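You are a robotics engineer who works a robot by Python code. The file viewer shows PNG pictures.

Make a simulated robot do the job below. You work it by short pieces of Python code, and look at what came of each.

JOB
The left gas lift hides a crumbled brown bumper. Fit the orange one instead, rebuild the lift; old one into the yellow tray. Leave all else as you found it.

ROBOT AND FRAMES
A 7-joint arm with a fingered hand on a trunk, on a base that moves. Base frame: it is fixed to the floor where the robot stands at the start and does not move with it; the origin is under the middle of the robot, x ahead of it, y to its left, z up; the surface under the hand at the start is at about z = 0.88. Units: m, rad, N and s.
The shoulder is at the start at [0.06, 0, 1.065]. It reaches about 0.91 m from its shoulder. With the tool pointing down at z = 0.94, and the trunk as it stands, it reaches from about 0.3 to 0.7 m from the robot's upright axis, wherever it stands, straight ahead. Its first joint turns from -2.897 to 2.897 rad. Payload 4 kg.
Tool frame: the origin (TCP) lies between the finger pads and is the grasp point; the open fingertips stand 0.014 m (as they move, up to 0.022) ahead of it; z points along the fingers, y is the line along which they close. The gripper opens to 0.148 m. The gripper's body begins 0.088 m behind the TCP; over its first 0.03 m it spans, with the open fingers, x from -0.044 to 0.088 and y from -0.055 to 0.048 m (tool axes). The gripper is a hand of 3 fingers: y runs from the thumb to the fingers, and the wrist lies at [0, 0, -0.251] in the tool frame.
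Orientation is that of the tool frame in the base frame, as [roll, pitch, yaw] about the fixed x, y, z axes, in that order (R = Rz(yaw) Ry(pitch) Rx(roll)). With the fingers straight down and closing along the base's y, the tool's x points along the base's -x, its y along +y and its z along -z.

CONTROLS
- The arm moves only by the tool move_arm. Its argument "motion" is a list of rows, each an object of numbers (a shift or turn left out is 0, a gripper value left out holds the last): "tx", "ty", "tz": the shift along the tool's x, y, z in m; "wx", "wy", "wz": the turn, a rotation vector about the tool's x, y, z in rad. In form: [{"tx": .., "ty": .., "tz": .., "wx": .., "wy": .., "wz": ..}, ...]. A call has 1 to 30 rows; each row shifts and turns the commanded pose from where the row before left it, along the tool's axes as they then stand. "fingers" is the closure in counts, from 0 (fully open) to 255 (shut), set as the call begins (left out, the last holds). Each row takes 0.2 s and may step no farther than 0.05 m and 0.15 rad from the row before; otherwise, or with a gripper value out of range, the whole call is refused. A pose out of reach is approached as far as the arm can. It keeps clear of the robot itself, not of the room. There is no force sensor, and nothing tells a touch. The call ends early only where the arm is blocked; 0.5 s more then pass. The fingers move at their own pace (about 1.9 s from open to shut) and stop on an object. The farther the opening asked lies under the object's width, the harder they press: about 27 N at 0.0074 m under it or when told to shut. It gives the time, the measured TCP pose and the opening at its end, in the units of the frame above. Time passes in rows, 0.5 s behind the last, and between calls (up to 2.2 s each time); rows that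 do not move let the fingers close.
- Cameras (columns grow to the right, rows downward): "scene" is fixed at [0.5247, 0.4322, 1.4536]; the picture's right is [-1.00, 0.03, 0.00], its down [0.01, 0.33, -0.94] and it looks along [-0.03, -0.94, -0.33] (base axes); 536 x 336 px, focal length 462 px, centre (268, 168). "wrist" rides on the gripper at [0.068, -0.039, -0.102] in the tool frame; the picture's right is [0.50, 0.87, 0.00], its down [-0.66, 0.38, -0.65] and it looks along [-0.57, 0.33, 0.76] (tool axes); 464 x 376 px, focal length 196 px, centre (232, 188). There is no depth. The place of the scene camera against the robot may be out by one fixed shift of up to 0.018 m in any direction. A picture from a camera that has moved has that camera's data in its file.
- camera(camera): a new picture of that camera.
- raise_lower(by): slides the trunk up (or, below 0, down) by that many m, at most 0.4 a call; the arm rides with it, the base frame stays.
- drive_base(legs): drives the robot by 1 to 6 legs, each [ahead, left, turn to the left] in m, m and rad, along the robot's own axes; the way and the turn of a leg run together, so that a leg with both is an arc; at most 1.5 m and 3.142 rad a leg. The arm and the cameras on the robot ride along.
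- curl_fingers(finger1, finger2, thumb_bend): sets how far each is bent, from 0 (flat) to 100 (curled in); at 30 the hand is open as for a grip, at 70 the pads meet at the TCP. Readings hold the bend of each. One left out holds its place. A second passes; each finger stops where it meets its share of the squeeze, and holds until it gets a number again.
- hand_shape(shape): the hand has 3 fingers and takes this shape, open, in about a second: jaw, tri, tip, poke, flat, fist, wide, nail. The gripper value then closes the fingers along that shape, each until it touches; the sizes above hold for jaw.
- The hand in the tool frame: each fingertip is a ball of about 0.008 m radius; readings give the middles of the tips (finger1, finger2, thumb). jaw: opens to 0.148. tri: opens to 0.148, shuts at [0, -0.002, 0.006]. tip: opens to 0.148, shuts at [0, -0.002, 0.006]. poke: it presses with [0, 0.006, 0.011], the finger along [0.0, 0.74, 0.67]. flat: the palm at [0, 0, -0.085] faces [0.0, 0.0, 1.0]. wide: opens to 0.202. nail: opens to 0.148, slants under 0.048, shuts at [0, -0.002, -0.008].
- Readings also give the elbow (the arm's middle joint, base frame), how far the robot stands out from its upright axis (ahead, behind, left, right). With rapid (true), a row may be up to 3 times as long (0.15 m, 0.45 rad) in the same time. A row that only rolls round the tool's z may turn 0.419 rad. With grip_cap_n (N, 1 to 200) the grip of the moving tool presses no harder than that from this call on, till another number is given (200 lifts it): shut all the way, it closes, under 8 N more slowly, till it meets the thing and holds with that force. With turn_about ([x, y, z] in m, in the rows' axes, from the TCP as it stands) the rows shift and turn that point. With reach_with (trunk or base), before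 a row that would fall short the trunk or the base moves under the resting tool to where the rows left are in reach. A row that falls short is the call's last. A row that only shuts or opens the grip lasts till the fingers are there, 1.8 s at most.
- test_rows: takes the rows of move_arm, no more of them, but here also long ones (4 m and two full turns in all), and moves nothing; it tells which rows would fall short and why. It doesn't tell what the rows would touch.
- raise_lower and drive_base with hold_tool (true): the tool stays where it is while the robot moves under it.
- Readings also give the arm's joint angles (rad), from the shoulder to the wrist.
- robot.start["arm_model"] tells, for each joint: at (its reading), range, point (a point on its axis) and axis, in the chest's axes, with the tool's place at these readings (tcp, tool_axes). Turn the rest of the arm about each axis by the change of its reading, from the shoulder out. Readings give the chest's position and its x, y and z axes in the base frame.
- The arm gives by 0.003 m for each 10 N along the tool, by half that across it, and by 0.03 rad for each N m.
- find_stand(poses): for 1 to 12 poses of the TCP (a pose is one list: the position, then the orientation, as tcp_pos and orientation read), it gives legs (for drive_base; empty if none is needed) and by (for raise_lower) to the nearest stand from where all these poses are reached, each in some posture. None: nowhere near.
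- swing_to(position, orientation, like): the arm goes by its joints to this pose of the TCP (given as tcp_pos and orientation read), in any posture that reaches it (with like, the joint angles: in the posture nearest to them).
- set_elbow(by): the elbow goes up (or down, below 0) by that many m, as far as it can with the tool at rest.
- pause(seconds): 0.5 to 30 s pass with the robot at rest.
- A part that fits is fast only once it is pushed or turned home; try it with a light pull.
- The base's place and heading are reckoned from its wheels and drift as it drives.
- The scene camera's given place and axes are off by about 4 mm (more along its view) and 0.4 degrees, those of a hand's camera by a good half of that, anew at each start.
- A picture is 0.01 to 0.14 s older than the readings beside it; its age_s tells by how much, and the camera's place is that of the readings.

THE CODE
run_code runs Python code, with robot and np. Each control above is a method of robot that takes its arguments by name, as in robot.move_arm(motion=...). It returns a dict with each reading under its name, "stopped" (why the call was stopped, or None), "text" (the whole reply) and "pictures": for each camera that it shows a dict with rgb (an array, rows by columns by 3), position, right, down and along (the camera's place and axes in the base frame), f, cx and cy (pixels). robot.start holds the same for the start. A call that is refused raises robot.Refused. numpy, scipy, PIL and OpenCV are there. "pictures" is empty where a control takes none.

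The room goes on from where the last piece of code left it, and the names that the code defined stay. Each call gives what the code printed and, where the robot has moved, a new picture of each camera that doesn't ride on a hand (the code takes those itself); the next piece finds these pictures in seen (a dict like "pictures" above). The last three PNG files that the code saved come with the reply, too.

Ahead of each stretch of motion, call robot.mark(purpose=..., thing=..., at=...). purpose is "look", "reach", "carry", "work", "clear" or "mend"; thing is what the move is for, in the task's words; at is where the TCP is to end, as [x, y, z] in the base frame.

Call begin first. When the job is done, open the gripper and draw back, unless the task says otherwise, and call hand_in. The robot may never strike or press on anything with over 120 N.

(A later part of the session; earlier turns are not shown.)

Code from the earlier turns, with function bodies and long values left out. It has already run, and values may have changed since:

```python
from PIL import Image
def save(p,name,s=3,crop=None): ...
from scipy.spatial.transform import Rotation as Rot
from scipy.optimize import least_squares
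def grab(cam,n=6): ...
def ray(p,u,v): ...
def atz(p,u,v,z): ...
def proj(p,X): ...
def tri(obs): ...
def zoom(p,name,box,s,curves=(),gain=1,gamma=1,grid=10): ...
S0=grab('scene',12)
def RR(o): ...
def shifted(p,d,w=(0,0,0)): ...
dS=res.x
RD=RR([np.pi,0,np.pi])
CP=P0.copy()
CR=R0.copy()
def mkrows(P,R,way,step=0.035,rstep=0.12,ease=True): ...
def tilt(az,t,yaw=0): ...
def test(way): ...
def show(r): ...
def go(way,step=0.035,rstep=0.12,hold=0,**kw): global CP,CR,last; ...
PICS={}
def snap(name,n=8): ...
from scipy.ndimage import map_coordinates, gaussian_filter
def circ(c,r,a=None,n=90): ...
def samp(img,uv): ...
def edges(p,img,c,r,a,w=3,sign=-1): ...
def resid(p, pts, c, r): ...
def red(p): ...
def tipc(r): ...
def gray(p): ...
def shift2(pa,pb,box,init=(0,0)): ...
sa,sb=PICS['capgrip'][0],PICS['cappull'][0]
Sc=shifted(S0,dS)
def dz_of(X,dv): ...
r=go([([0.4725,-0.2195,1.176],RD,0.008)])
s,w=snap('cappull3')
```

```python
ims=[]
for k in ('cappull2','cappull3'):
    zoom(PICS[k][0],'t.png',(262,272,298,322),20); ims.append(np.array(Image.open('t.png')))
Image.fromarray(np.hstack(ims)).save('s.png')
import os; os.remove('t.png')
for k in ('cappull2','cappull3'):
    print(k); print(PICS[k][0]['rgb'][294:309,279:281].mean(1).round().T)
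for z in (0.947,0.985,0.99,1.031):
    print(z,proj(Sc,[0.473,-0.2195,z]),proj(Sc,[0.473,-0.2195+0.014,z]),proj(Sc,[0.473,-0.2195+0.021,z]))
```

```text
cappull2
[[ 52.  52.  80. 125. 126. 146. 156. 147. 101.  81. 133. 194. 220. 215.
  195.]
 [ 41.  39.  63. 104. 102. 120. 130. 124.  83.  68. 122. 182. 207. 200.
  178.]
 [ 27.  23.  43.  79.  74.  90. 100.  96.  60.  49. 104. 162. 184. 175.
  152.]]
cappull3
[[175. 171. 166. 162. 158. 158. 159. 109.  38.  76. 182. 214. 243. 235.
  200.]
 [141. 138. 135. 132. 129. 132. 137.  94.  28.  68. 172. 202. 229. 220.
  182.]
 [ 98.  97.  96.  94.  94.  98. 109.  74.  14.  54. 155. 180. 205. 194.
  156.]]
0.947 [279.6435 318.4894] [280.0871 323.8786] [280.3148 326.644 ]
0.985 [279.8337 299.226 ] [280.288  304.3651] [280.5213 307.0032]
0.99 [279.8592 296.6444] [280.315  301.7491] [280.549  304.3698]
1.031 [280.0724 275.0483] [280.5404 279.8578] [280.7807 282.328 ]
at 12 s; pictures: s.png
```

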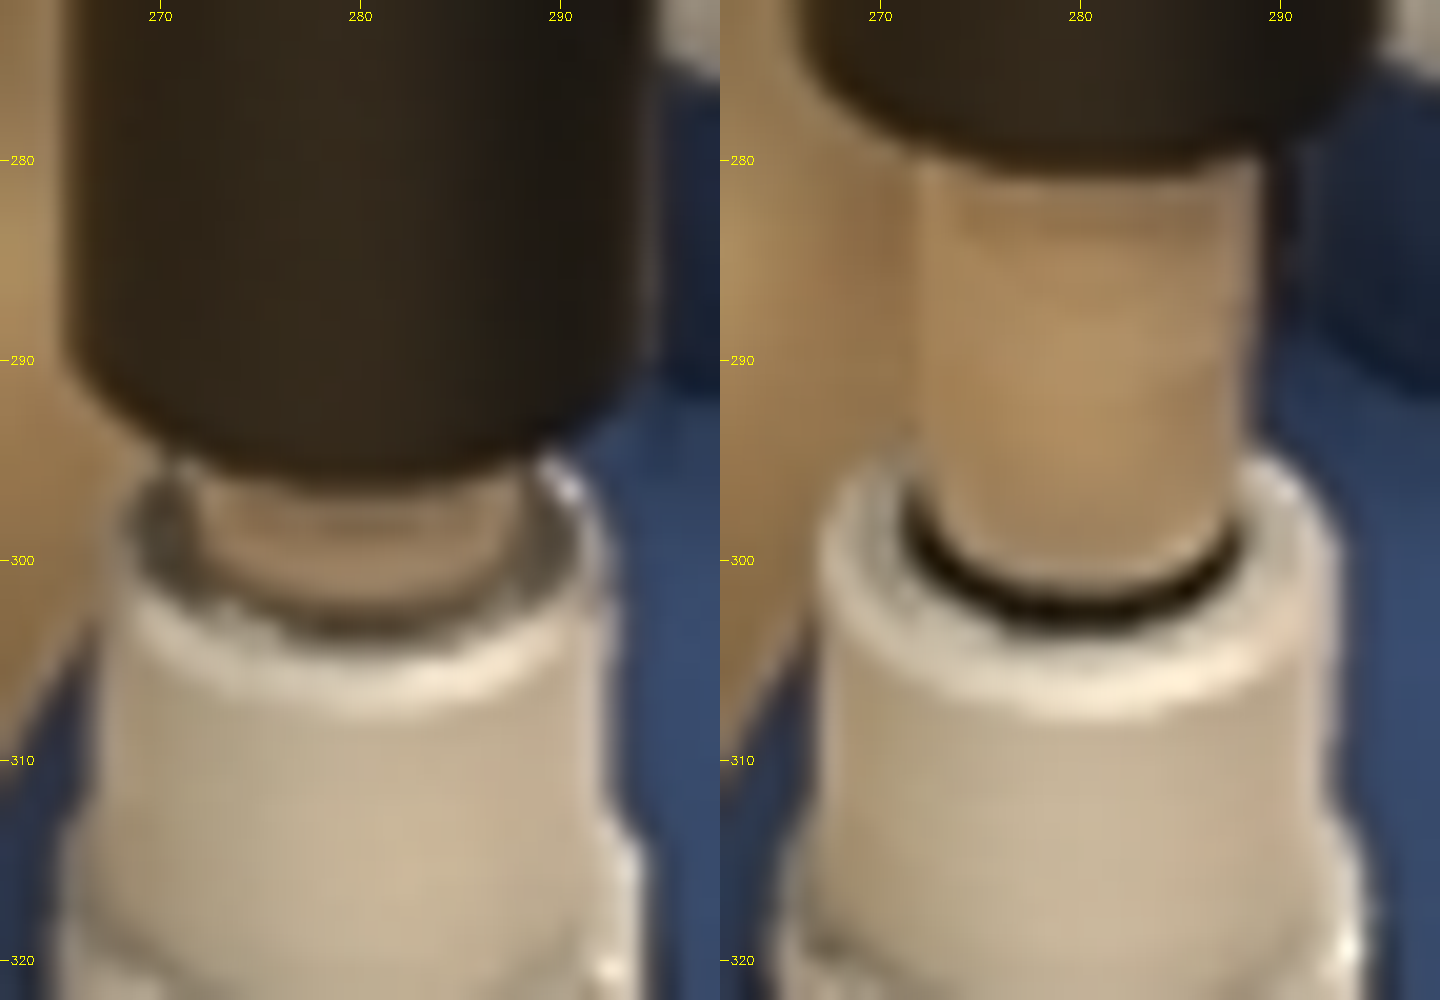

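```python
r=go([([0.4725,-0.2195,1.188],RD,0.006)]); tipc(r)
s,w=snap('cappull4')
zoom(s,'s.png',(245,250,315,336),12)
```

```text
t 12.9 stopped None tcp [ 0.4711 -0.2189  1.1887] err [-1.4  0.6  0.7] rot err [-0.0006 -0.      0.0006] w 0.0491
   tips [[0.027, 0.0165, 0.0057], [-0.0296, 0.0173, 0.0055], [-0.0001, -0.0308, 0.0063]] bend [57.0, 56.0, 57.0] q [0.536, 0.319, 0.063, 1.374, -0.019, 1.449, -2.044] elbow [0.1809, -0.0695, 1.4403] trunk [-0.57, 0.02] base [0.0012, 0.0015, -0.001]
   tip circle centre (tool, mm) [-1.5187  1.4262] dia of thing 48.514734584250874 tip z [5.7 5.5 6.3] world [ 0.4726 -0.2175  1.1829]
at 13 s; pictures: scene, s.png
```

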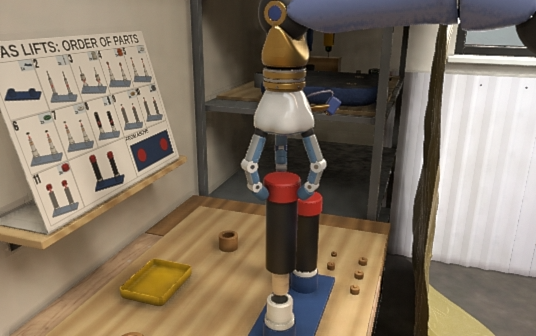

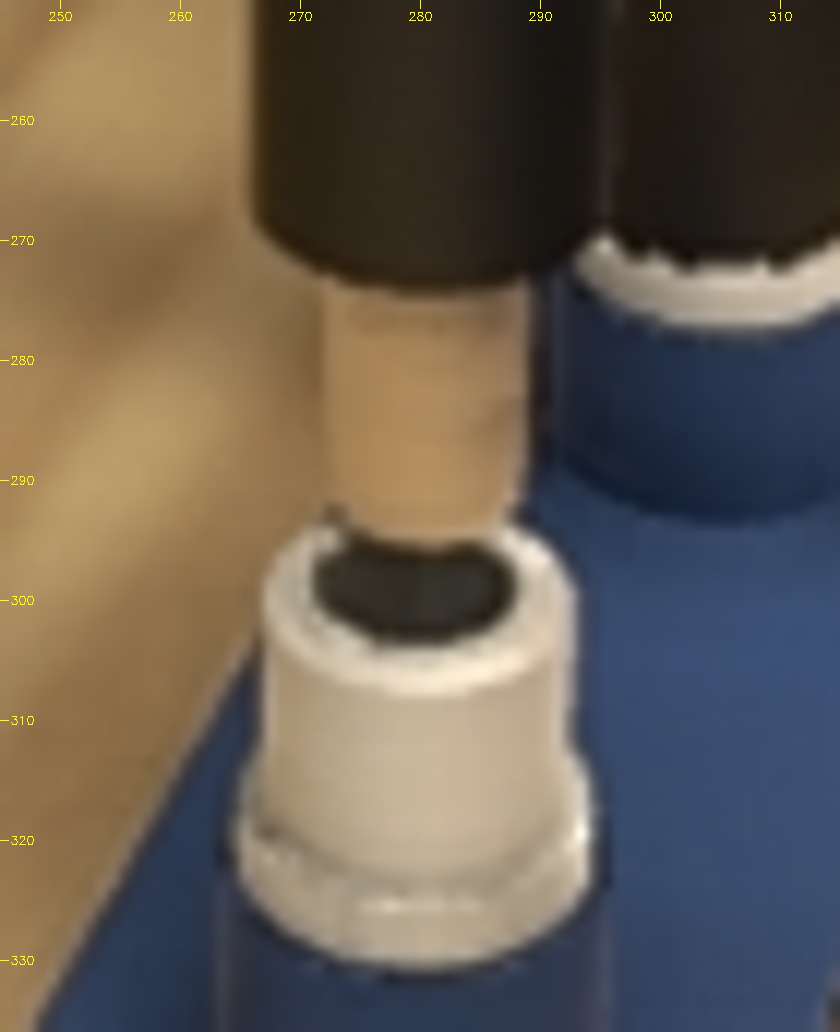

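```python
def edge1(img,p0,p1,sign=0,wid=1.0):
    p0=np.array(p0,float);p1=np.array(p1,float);L=np.linalg.norm(p1-p0);d=(p1-p0)/L;n=np.array([-d[1],d[0]])
    t=np.arange(0,L,0.05); o=np.linspace(-wid,wid,5)
    pr=samp(img,p0+t[:,None,None]*d+o[None,:,None]*n).mean(1); g=np.gradient(pr); g=np.abs(g) if sign==0 else g*sign
    return p0+d*t[g.argmax()]
for k,vb in (('capgrip',318),('cappull',311),('cappull2',288),('cappull3',272),('cappull4',266)):
    s_,w_=PICS[k]; g=gray(s_); gw=gray(w_)
    L=edge1(g,(262,vb-14),(270,vb-14),-1,6)[0]
    a=edge1(gw,(200,120),(214,120),-1)[0]; b=edge1(gw,(248,120),(262,120),1)[0]
    rw=red(w_); c1=edge1(rw,(180,185),(196,185),1)[0]; c2=edge1(rw,(268,185),(282,185),-1)[0]
    top=edge1(red(s_),(281,proj(Sc,[0.473,-0.246,s_['CP'][2]+0.036])[1]),(281,proj(Sc,[0.473,-0.193,s_['CP'][2]-0.03])[1]+3),-1,3)
    zz=least_squares(lambda z:proj(Sc,[0.473,-0.193,z[0]])[1]-top[1],[1.1]).x[0]
    print(k,s_['CP'],np.array(s_['read']['tcp_pos'])-s_['CP'],'tubeL %.2f'%L,'wrist tube mid %.2f cap mid %.2f'%((a+b)/2,(c1+c2)/2),'cap low z-cmd %.4f'%(zz-s_['CP'][2]))
zoom(w,'w.png',(200,55,260,115),16,gamma=0.8)
zoom(s,'s.png',(262,265,298,315),22)
```

```text
capgrip [ 0.4725 -0.2195  1.092 ] [-0.0007 -0.0004  0.0006] tubeL 265.95 wrist tube mid 231.45 cap mid 232.10 cap low z-cmd -0.0181
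cappull [ 0.4725 -0.2195  1.104 ] [ 0.0005 -0.0004  0.0002] tubeL 265.20 wrist tube mid 230.85 cap mid 232.05 cap low z-cmd -0.0176
cappull2 [ 0.4725 -0.2195  1.146 ] [ 0.0011 -0.0009  0.0013] tubeL 265.15 wrist tube mid 230.88 cap mid 231.32 cap low z-cmd -0.0177
cappull3 [ 0.4725 -0.2195  1.176 ] [-0.0006  0.0001  0.0005] tubeL 265.65 wrist tube mid 230.90 cap mid 232.27 cap low z-cmd -0.0186
cappull4 [ 0.4725 -0.2195  1.188 ] [-0.0014  0.0006  0.0007] tubeL 266.00 wrist tube mid 230.93 cap mid 232.47 cap low z-cmd -0.0188
at 13 s; pictures: w.png, s.png
```

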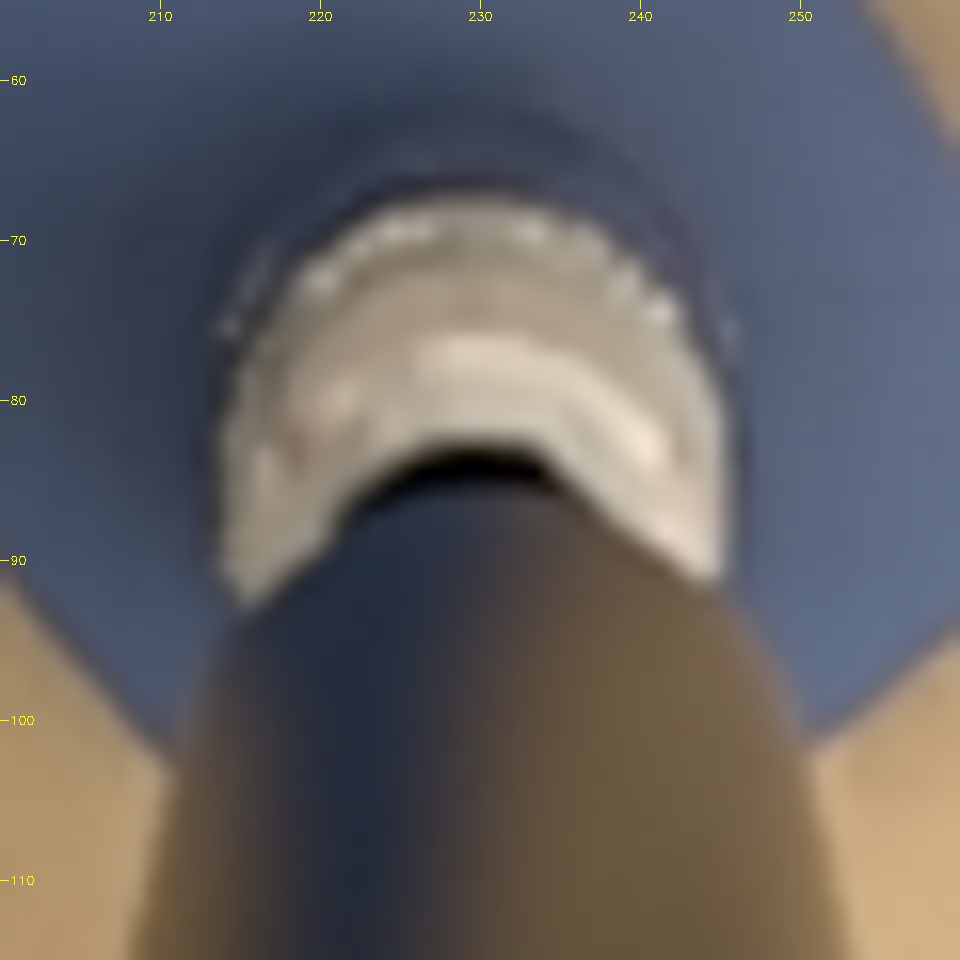

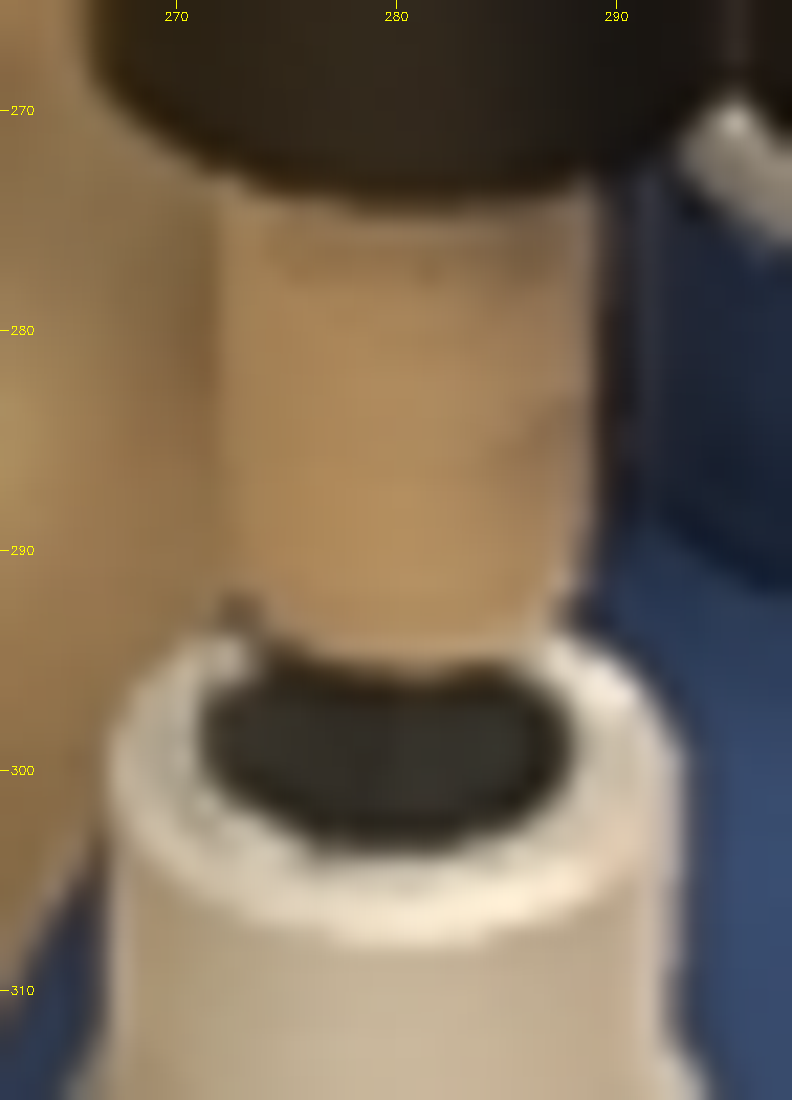

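```python
robot.mark(purpose='mend',thing='left gas lift: back into its socket',at=[0.473,-0.2197,1.092])
r=go([([0.4732,-0.2198,1.177],RD,0.004)]); tipc(r)
s,w=snap('back1')
zoom(s,'s.png',(262,265,298,315),22); zoom(w,'w.png',(200,55,260,115),16,gamma=0.8)
```

```text
t 13.9 stopped None tcp [ 0.4725 -0.2199  1.1768] err [-0.7 -0.1 -0.2] rot err [-0.0006  0.001   0.0006] w 0.0491
   tips [[0.027, 0.0165, 0.0057], [-0.0296, 0.0173, 0.0055], [-0.0001, -0.0308, 0.0063]] bend [57.0, 56.0, 57.0] q [0.536, 0.325, 0.061, 1.403, -0.021, 1.414, -2.046] elbow [0.1829, -0.071, 1.4428] trunk [-0.57, 0.02] base [0.0012, 0.0015, -0.001]
   tip circle centre (tool, mm) [-1.5187  1.4262] dia of thing 48.514734584250874 tip z [5.7 5.5 6.3] world [ 0.474  -0.2185  1.171 ]
at 14 s; pictures: scene, s.png, w.png
```

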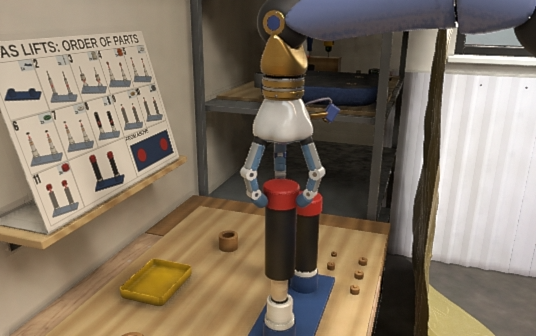

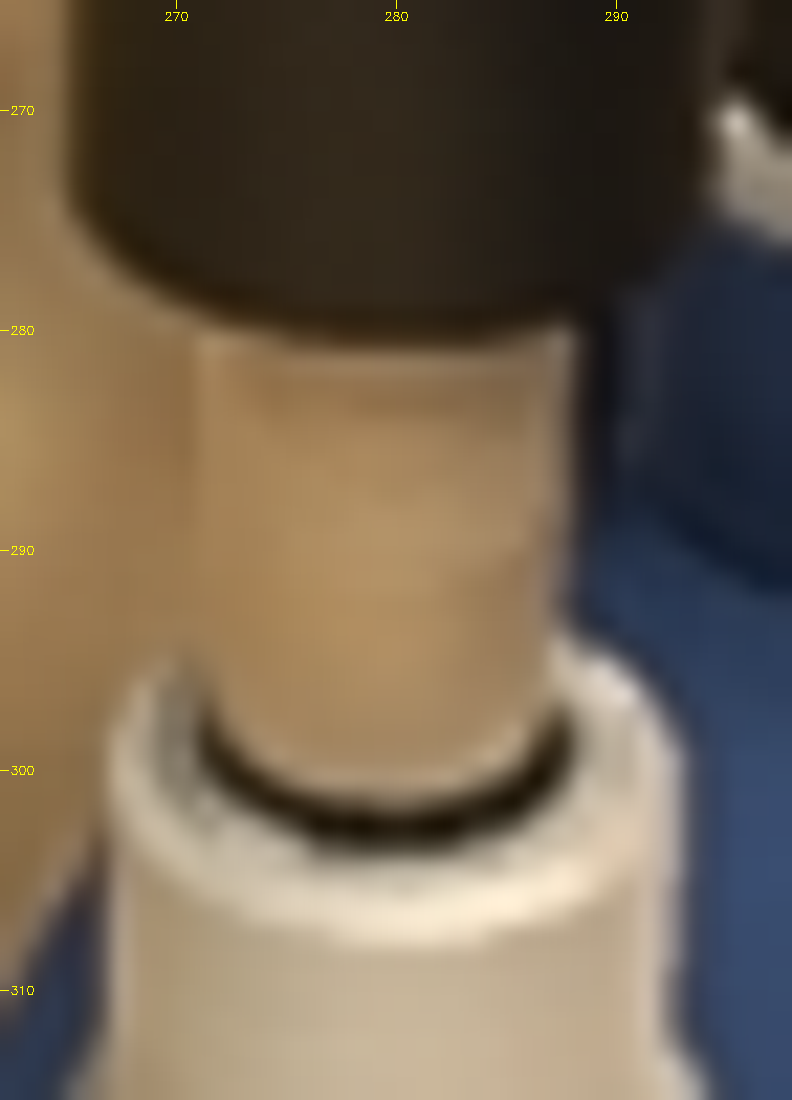

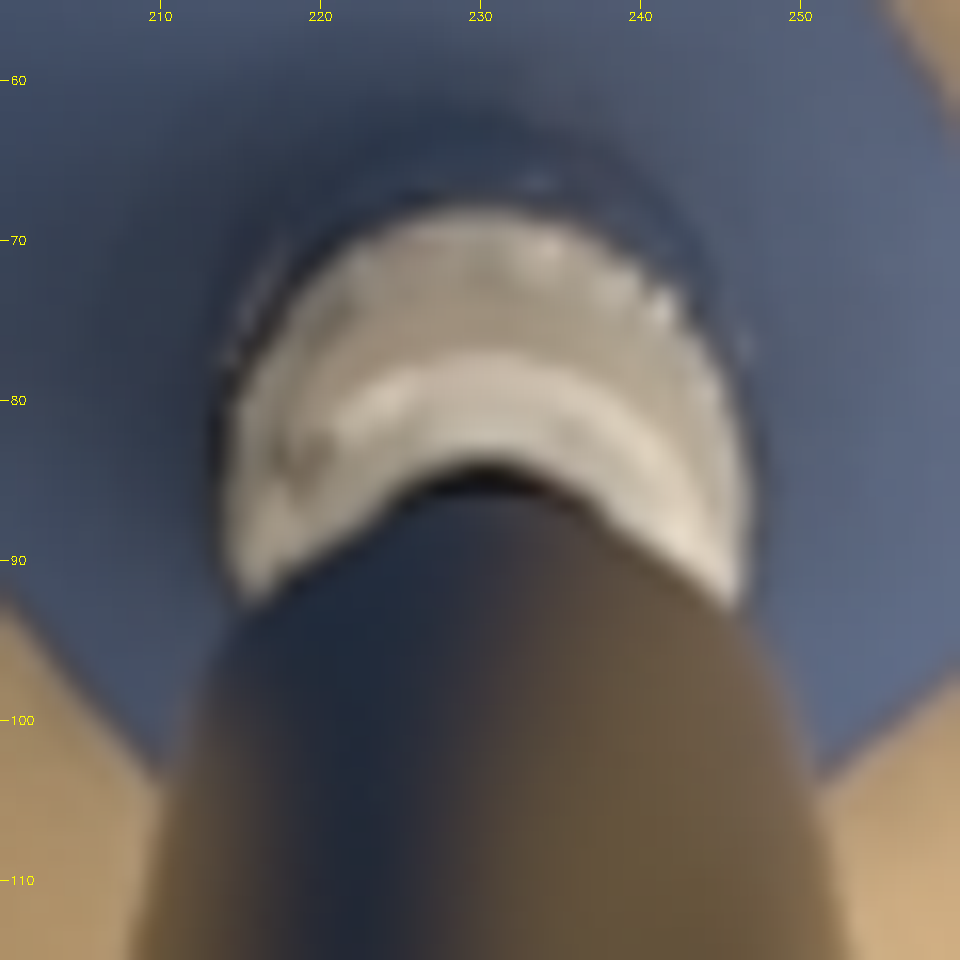

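```python
def zerr(r): return (r['tcp_pos'][2]-CP[2])*1000
for z,stp in ((1.167,0.004),(1.136,0.008),(1.120,0.004),(1.098,0.006)):
    r=go([([0.4728,-0.2196,z],RD,stp)])
    if zerr(r)>1.6 or r['stopped']: break
s,w=snap('back2')
zoom(s,'s.png',(220,170,360,336),7)
```

```text
t 15.0 stopped None tcp [ 0.4722 -0.2192  1.1668] err [-0.6  0.4 -0.2] rot err [-0.0006 -0.      0.0006] w 0.0491
   tips [[0.027, 0.0165, 0.0057], [-0.0296, 0.0173, 0.0055], [-0.0001, -0.0308, 0.0063]] bend [57.0, 56.0, 57.0] q [0.536, 0.326, 0.061, 1.429, -0.021, 1.388, -2.044] elbow [0.1829, -0.071, 1.4428] trunk [-0.57, 0.02] base [0.0012, 0.0015, -0.001]
t 16.3 stopped None tcp [ 0.4719 -0.2204  1.1354] err [-0.9 -0.8 -0.6] rot err [-0.0006  0.001   0.0006] w 0.0491
   tips [[0.027, 0.0165, 0.0057], [-0.0296, 0.0173, 0.0055], [-0.0001, -0.0308, 0.0063]] bend [57.0, 56.0, 57.0] q [0.536, 0.34, 0.061, 1.51, -0.021, 1.293, -2.044] elbow [0.1875, -0.0718, 1.4382] trunk [-0.57, 0.02] base [0.0012, 0.0015, -0.001]
t 17.4 stopped None tcp [ 0.4728 -0.2216  1.1192] err [ 0.  -2.  -0.8] rot err [-0.0006  0.001   0.0006] w 0.0491
   tips [[0.027, 0.0165, 0.0057], [-0.0296, 0.0173, 0.0055], [-0.0001, -0.0308, 0.0063]] bend [57.0, 56.0, 57.0] q [0.539, 0.353, 0.061, 1.539, -0.023, 1.25, -2.046] elbow [0.1887, -0.0737, 1.4379] trunk [-0.57, 0.02] base [0.0012, 0.0015, -0.001]
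t 18.7 stopped None tcp [ 0.4721 -0.2205  1.0984] err [-0.7 -0.9  0.4] rot err [-0.0006 -0.      0.0006] w 0.0491
   tips [[0.027, 0.0165, 0.0057], [-0.0296, 0.0173, 0.0055], [-0.0001, -0.0308, 0.0063]] bend [57.0, 56.0, 57.0] q [0.539, 0.365, 0.061, 1.592, -0.023, 1.187, -2.044] elbow [0.1914, -0.078, 1.4352] trunk [-0.57, 0.02] base [0.0012, 0.0015, -0.001]
at 19 s; pictures: scene, s.png
```

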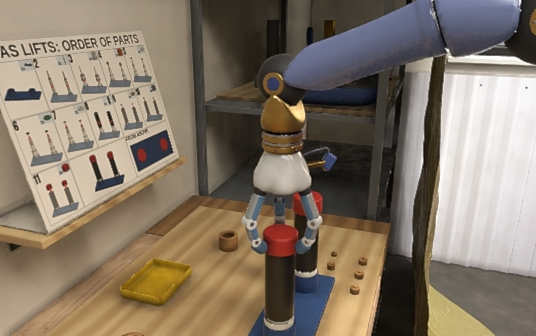

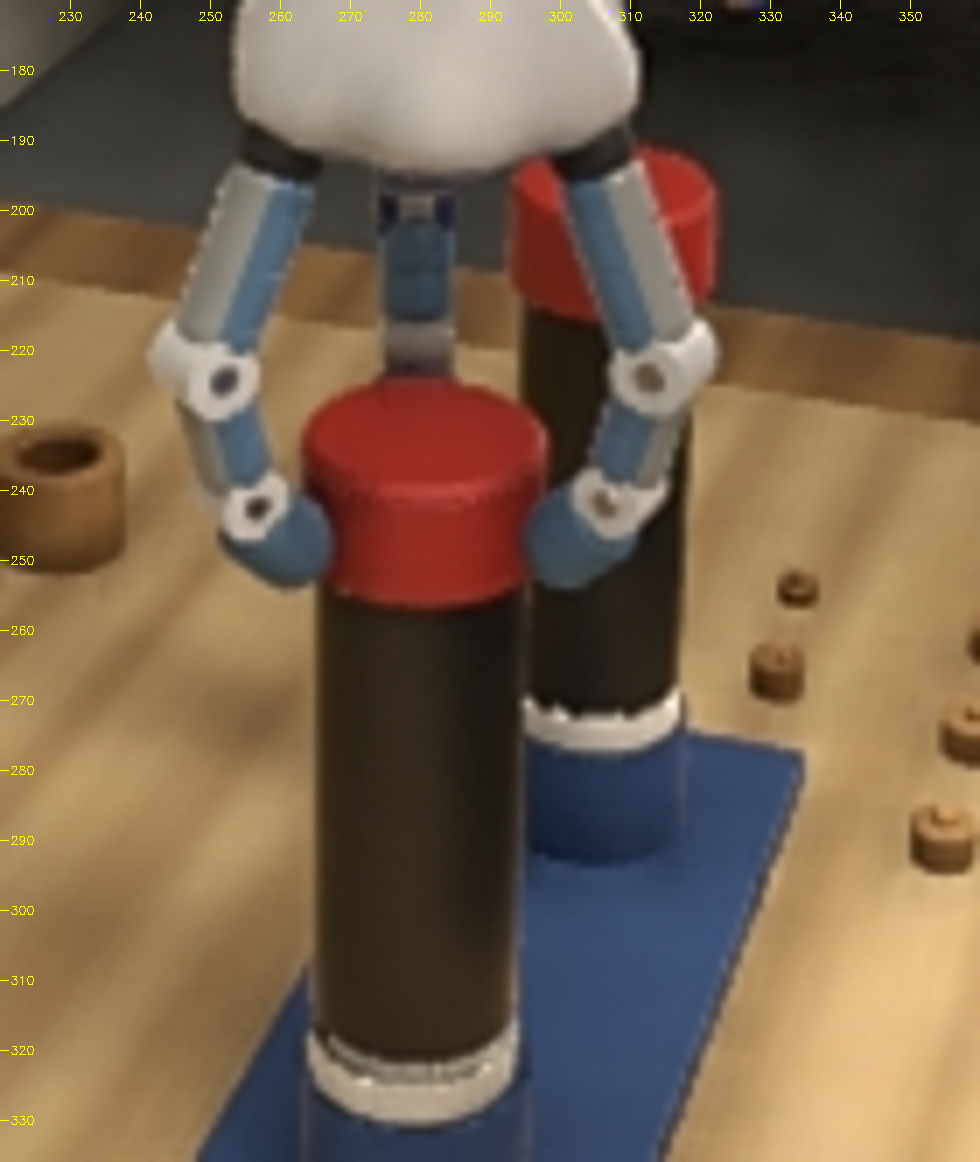

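```python
ref=PICS['capgrip'][0]
def meas(name=None):
    s_=grab('scene',3); dz=CP[2]-1.092
    out=[]
    for n,box,X in [('hand',(246,222,258,234),[0.51,-0.19,1.11]),('hand2',(307,222,319,234),[0.43,-0.19,1.11]),('cap',(274,257,288,263),[0.473,-0.193,1.074]),('tube',(272,321,288,326),[0.473,-0.196,0.947])]:
        k=(proj(Sc,np.array(X)+[0,0,0.012])-proj(Sc,X))[1]/0.012
        d=shift2(ref,s_,box,(0,k*max(dz,0))); out.append('%s %.2f'%(n,dz_of(X,d[1])))
    print('   cmd %.1f read %.1f |'%(dz*1000,(last['tcp_pos'][2]-1.0926)*1000),*out)
    return s_
import io,contextlib
def quiet(f,*a,**k):
    with contextlib.redirect_stdout(io.StringIO()): r=f(*a,**k)
    if r['stopped']: print('STOP',r['text'])
    return r
meas()
for z in (1.095,1.093,1.091,1.089,1.086):
    r=quiet(go,[([0.4726,-0.2194,z],RD,0.003)]); meas()
    if r['stopped']: break
show(r)
s,w=snap('back3')
zoom(s,'s.png',(220,170,360,336),7)
```

```text
cmd 6.0 read 5.8 | hand 6.66 hand2 6.60 cap 6.25 tube 5.83
   cmd 3.0 read 2.3 | hand 3.68 hand2 3.65 cap 3.23 tube 2.36
   cmd 1.0 read -0.3 | hand 1.62 hand2 1.48 cap 1.33 tube -0.36
   cmd -1.0 read -0.1 | hand 1.05 hand2 0.92 cap 0.94 tube -0.30
   cmd -3.0 read -0.4 | hand -0.28 hand2 -0.34 cap -0.20 tube -0.60
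   cmd -6.0 read -0.9 | hand -0.63 hand2 -0.91 cap -0.31 tube -0.64
t 21.6 stopped None tcp [ 0.4727 -0.2201  1.0917] err [ 0.1 -0.7  5.7] rot err [-0.0006 -0.002   0.0006] w 0.0496
   tips [[0.0274, 0.0169, 0.005], [-0.0296, 0.0173, 0.0055], [0.0, -0.0303, 0.0057]] bend [57.0, 56.0, 57.0] q [0.538, 0.37, 0.061, 1.609, -0.024, 1.162, -2.042] elbow [0.1964, -0.0771, 1.4375] trunk [-0.57, 0.02] base [0.0012, 0.0015, -0.001]
at 22 s; pictures: scene, s.png
```

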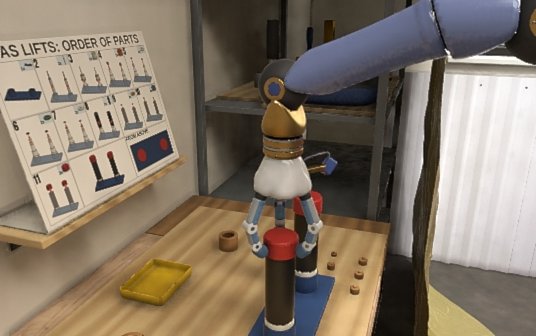

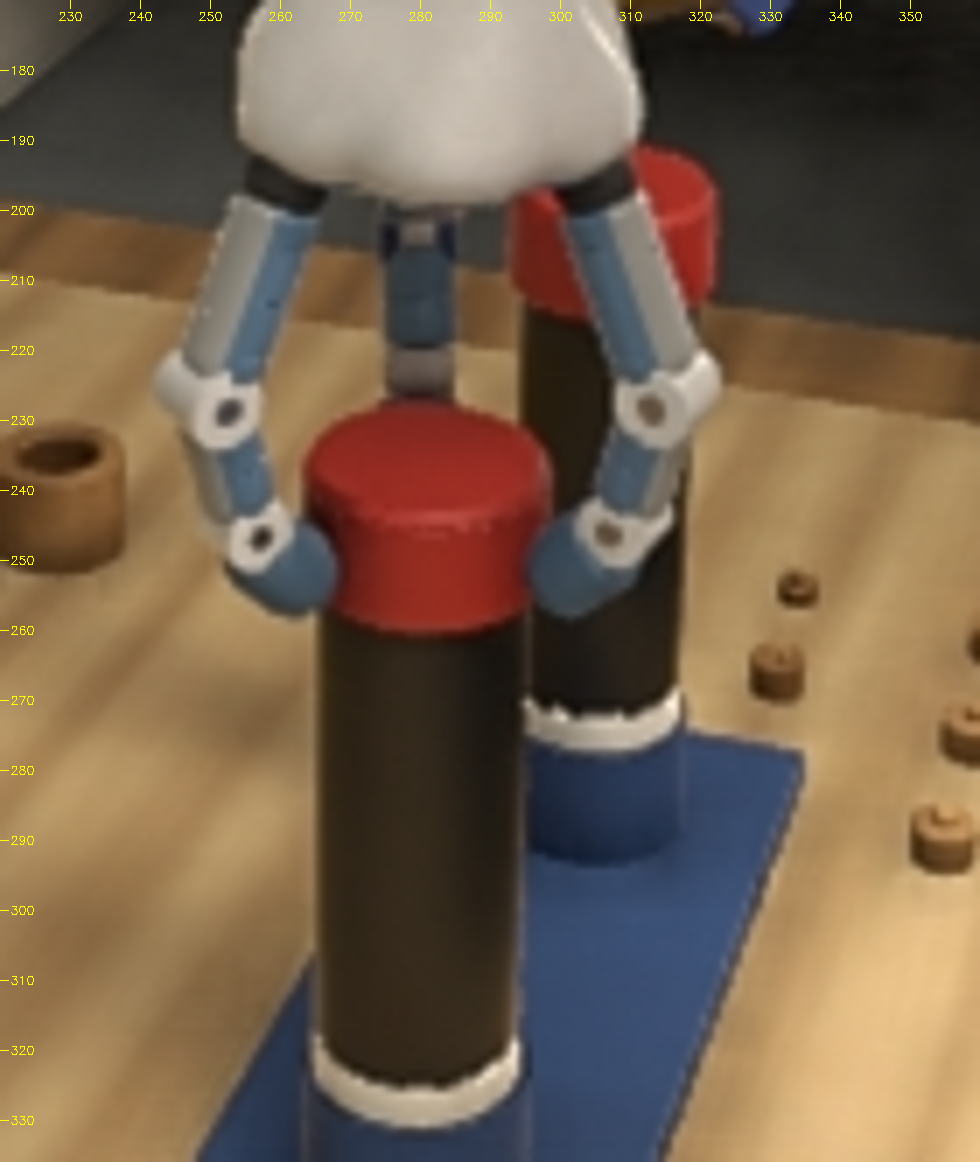

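```python
robot.mark(purpose='work',thing='red cap: pull it off',at=[0.4726,-0.2194,1.10])
for z in (1.092,1.0935,1.095,1.0965):
    r=quiet(go,[([0.4726,-0.2194,z],RD,0.003)]); meas()
    if r['stopped']: break
show(r)
s,w=snap('pullB')
zoom(s,'s.png',(220,170,360,336),7)
```

```text
cmd 0.0 read -0.9 | hand 0.52 hand2 0.59 cap 0.35 tube -0.75
   cmd 1.5 read -0.4 | hand 1.42 hand2 1.46 cap 1.34 tube -0.61
   cmd 3.0 read 1.6 | hand 3.41 hand2 3.04 cap 3.05 tube 0.67
   cmd 4.5 read 4.2 | hand 5.00 hand2 4.79 cap 4.76 tube 2.43
t 23.9 stopped None tcp [ 0.473  -0.2195  1.0968] err [ 0.4 -0.1  0.3] rot err [-0.0006 -0.      0.0006] w 0.0496
   tips [[0.0274, 0.0169, 0.005], [-0.0296, 0.0173, 0.0055], [0.0, -0.0303, 0.0057]] bend [57.0, 56.0, 57.0] q [0.538, 0.363, 0.061, 1.599, -0.024, 1.182, -2.042] elbow [0.1925, -0.0771, 1.4354] trunk [-0.57, 0.02] base [0.0012, 0.0015, -0.001]
at 24 s; pictures: scene, s.png
```

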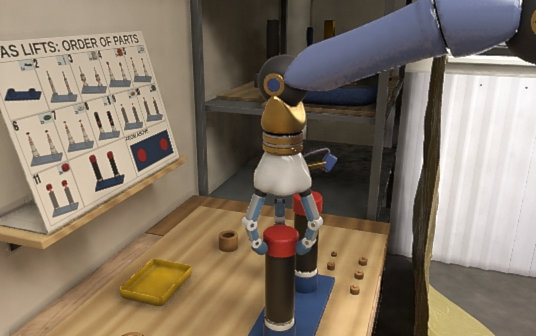

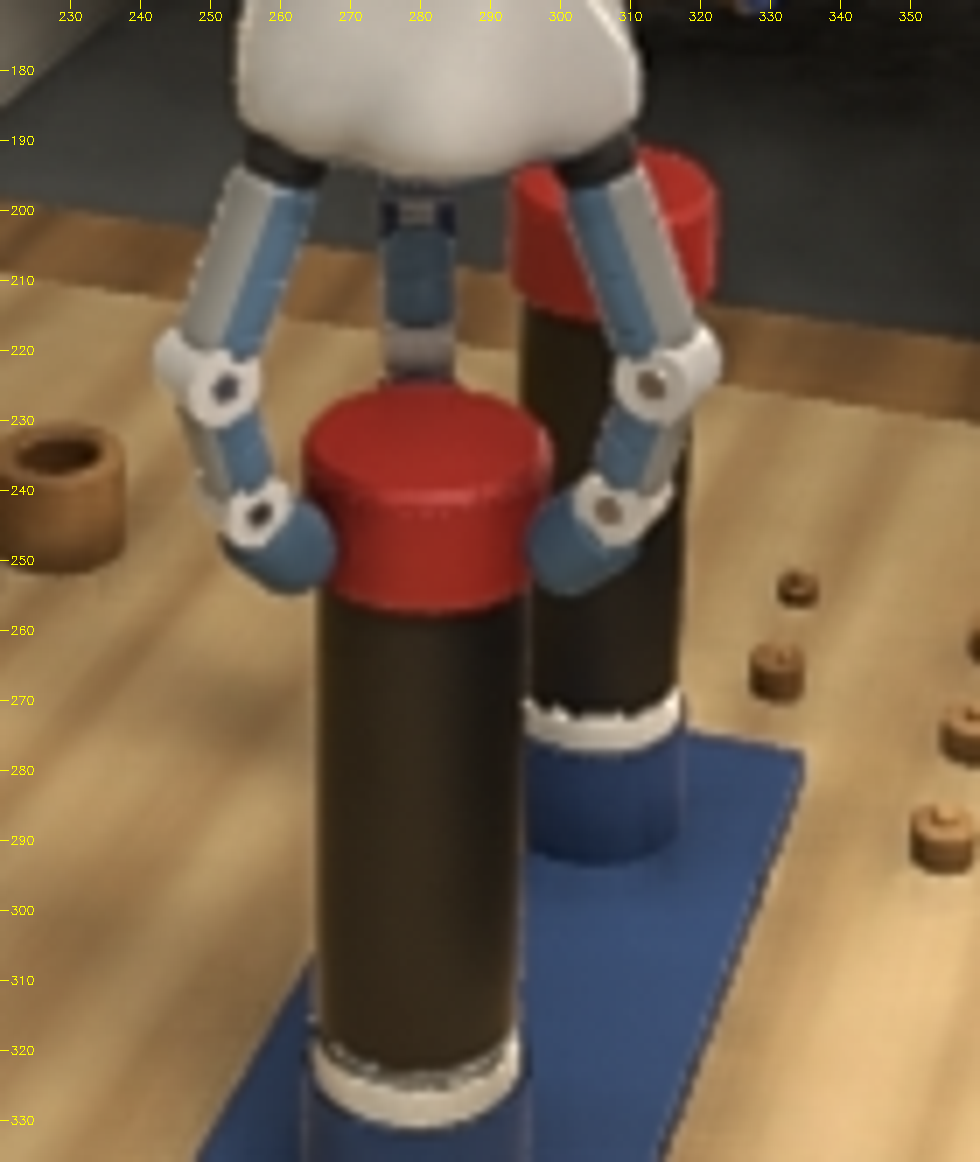

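```python
r=go([],hold=4,fingers=255,grip_cap_n=6); tipc(r); meas()
s,w=snap('ease')
zoom(s,'s.png',(220,170,360,336),7)
```

```text
t 25.2 stopped None tcp [ 0.4729 -0.2196  1.0967] err [ 0.3 -0.2  0.2] rot err [-0.0006  0.001   0.0006] w 0.0496
   tips [[0.0289, 0.0182, 0.0057], [-0.03, 0.0182, 0.006], [-0.0005, -0.0324, 0.0062]] bend [56.0, 56.0, 57.0] q [0.538, 0.363, 0.061, 1.599, -0.024, 1.182, -2.042] elbow [0.1925, -0.0771, 1.4354] trunk [-0.57, 0.02] base [0.0012, 0.0015, -0.001]
   tip circle centre (tool, mm) [-0.55    1.4702] dia of thing 51.74039001678155 tip z [5.7 6.  6.2] world [ 0.4734 -0.2181  1.0907]
   cmd 4.5 read 4.1 | hand 5.06 hand2 4.99 cap 3.82 tube 0.48
at 25 s; pictures: scene, s.png
```

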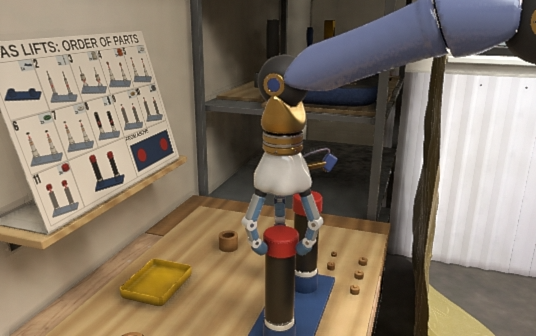

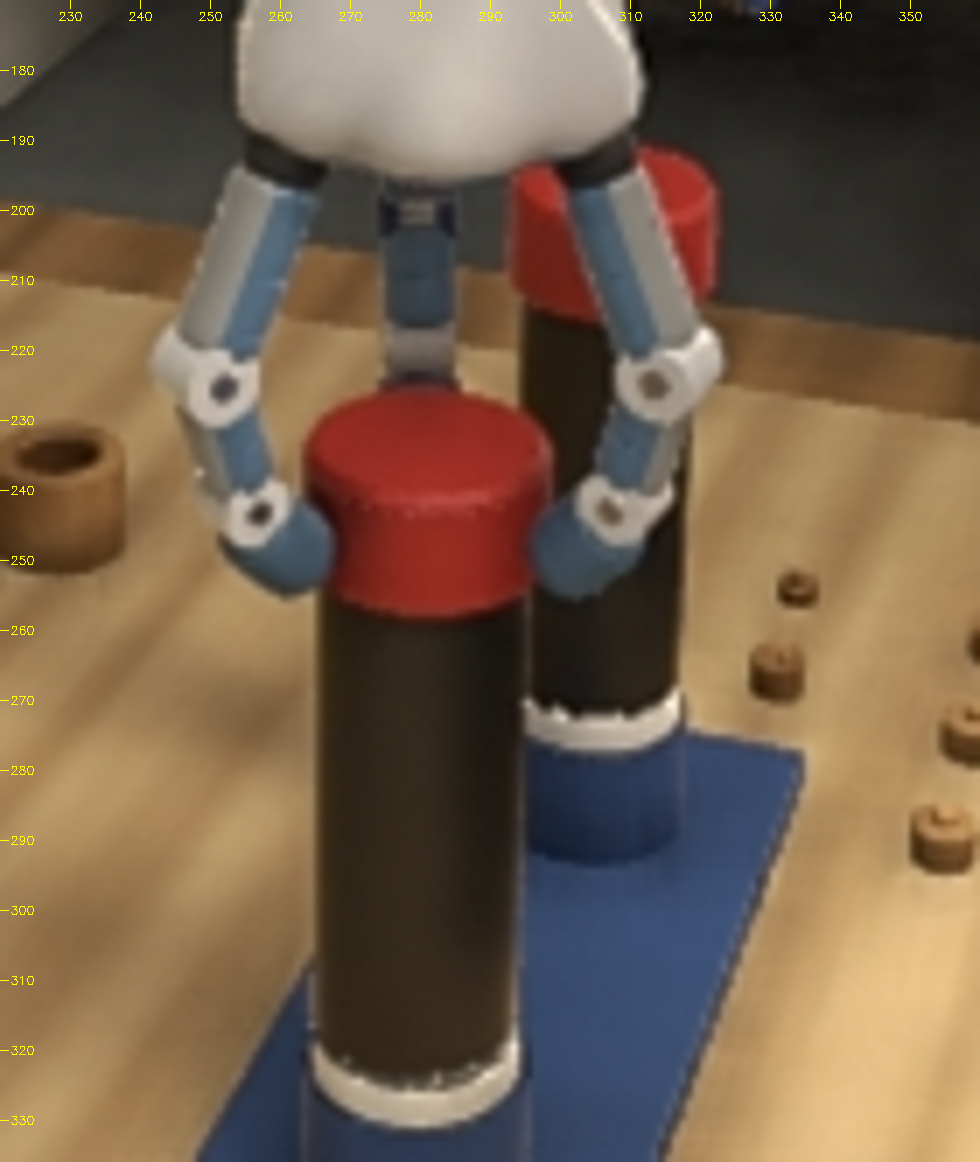

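```python
r=go([([0.4726,-0.2194,1.1045],RD,0.003)]); tipc(r); meas()
s,w=snap('ease2')
zoom(s,'s.png',(220,170,360,336),7)
```

```text
t 26.1 stopped None tcp [ 0.4711 -0.2201  1.1054] err [-1.5 -0.7  0.9] rot err [-0.0006 -0.      0.0006] w 0.0508
   tips [[0.0289, 0.0182, 0.0057], [-0.0306, 0.0168, 0.0062], [0.0, -0.033, 0.006]] bend [56.0, 56.0, 57.0] q [0.539, 0.356, 0.063, 1.58, -0.023, 1.206, -2.042] elbow [0.1887, -0.0777, 1.439] trunk [-0.57, 0.02] base [0.0012, 0.0015, -0.001]
   tip circle centre (tool, mm) [-0.4622  1.0172] dia of thing 52.04072071802132 tip z [5.7 6.2 6. ] world [ 0.4716 -0.2191  1.0994]
   cmd 12.5 read 12.8 | hand 13.70 hand2 13.52 cap 12.24 tube 11.81
at 26 s; pictures: scene, s.png
```

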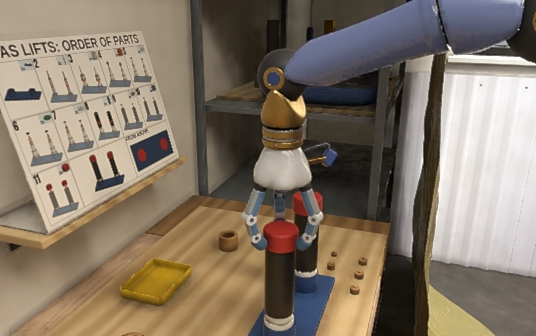

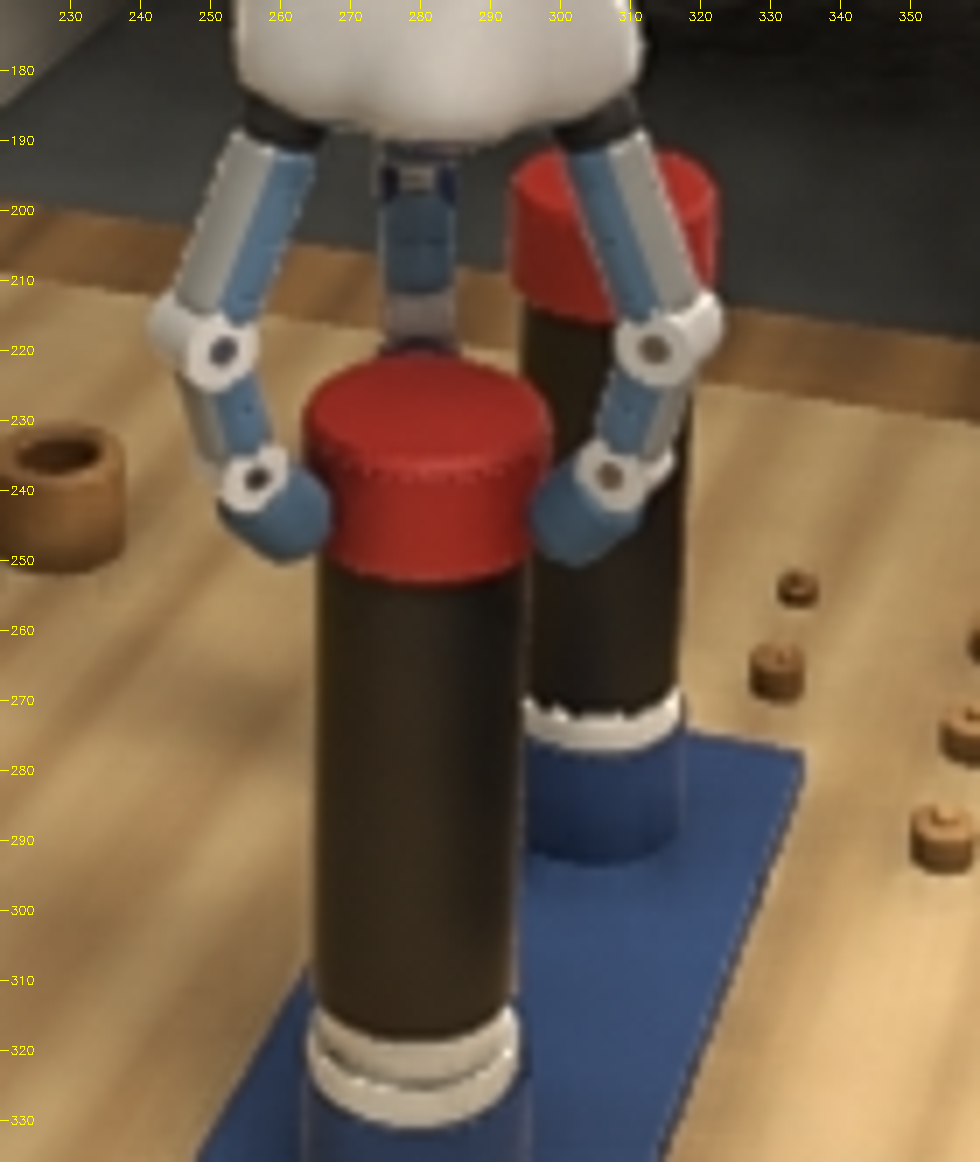

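```python
robot.mark(purpose='work',thing='red cap: cant the lift in its socket and pull the cap off',at=[0.476,-0.21,1.10])
r=go([([0.4726,-0.2194,1.0925],RD,0.004)],fingers=255,grip_cap_n=27); tipc(r); meas()
PIV=np.array([0.4726,-0.2194,0.925]); AZ=np.radians(70); DIR=np.array([np.cos(AZ),np.sin(AZ),0])
def cant(th,z,side=0):
    Rc=Rot.from_rotvec(np.cross([0,0,1],DIR)*th).as_matrix()
    return (PIV+Rc@np.array([0,0,z-PIV[2]])+DIR*side, Rc@RD)
def state(r):
    s_=grab('scene',3); e=(np.array(r['tcp_pos'])-CP)*1000
    T=np.array(r['fingertips']); A=2*(T[1:,:2]-T[0,:2]); b=(T[1:,:2]**2).sum(1)-(T[0,:2]**2).sum(); c=np.linalg.solve(A,b)
    cw=CR@np.r_[c,0]*1000
    print('  err along %.1f z %.1f | tipc along %.1f | rot'%(e@DIR,e[2],cw@DIR),Rot.from_matrix(RR(r['orientation'])@CR.T).as_rotvec(),'w',r['grip_width'],'| plate',shift2(S0,s_,(322,272,340,288)).round(2),'right ring',shift2(S0,s_,(298,268,320,280)).round(2),'flange',shift2(S0,s_,(264,326,296,335)).round(2))
    return s_
state(r)
for th in (0.015,0.03,0.045):
    r=quiet(go,[cant(th,1.0925)+(0.002,)]); state(r)
    if abs((np.array(r['tcp_pos'])-CP)@DIR)>0.002: break
show(r)
s,w=snap('cant1')
zoom(s,'s.png',(220,170,360,336),7); zoom(w,'w.png',(150,40,310,230),6)
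```

```text
t 27.3 stopped None tcp [ 0.4727 -0.2202  1.0928] err [ 0.1 -0.8  0.3] rot err [-0.0006 -0.      0.0006] w 0.0498
   tips [[0.0273, 0.0174, 0.0059], [-0.0294, 0.0177, 0.0047], [-0.0002, -0.0302, 0.0045]] bend [57.0, 56.0, 57.0] q [0.538, 0.367, 0.063, 1.604, -0.024, 1.171, -2.04] elbow [0.1946, -0.0781, 1.4343] trunk [-0.57, 0.02] base [0.0012, 0.0015, -0.001]
   tip circle centre (tool, mm) [-1.1318  2.0822] dia of thing 48.59120387590786 tip z [5.9 4.7 4.5] world [ 0.4738 -0.2181  1.0878]
   cmd 0.5 read 0.2 | hand 1.64 hand2 1.29 cap 0.48 tube -0.46
  err along -0.7 z 0.3 | tipc along 2.3 | rot [-0.0006 -0.      0.0006] w 0.0498 | plate [-0.06  0.02] right ring [-0.02 -0.03] flange [-0.98  0.32]
  err along -0.4 z 0.6 | tipc along 2.4 | rot [ 0.0035 -0.0031 -0.0006] w 0.0499 | plate [-0.04  0.02] right ring [-0.02 -0.02] flange [-1.17  0.48]
  err along -1.2 z 1.1 | tipc along 2.4 | rot [0.0016 0.0027 0.0017] w 0.0499 | plate [-0.04  0.01] right ring [-0.02 -0.02] flange [-0.92  0.6 ]
  err along -1.4 z 2.0 | tipc along 2.2 | rot [ 0.0017 -0.0014  0.0009] w 0.0498 | plate [-0.02  0.01] right ring [-0.01 -0.01] flange [-0.94  0.62]
t 29.6 stopped None tcp [ 0.4736 -0.2132  1.0943] err [-1.5771 -0.8805  1.9696] rot err [ 0.0017 -0.0014  0.0009] w 0.0498
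   tips [[0.0273, 0.0174, 0.0059], [-0.0291, 0.0178, 0.0056], [-0.0002, -0.0302, 0.0045]] bend [57.0, 56.0, 57.0] q [0.497, 0.358, 0.059, 1.618, -0.072, 1.162, -1.984] elbow [0.1959, -0.0684, 1.4381] trunk [-0.57, 0.02] base [0.0012, 0.0015, -0.001]
at 30 s; pictures: scene, s.png, w.png
```

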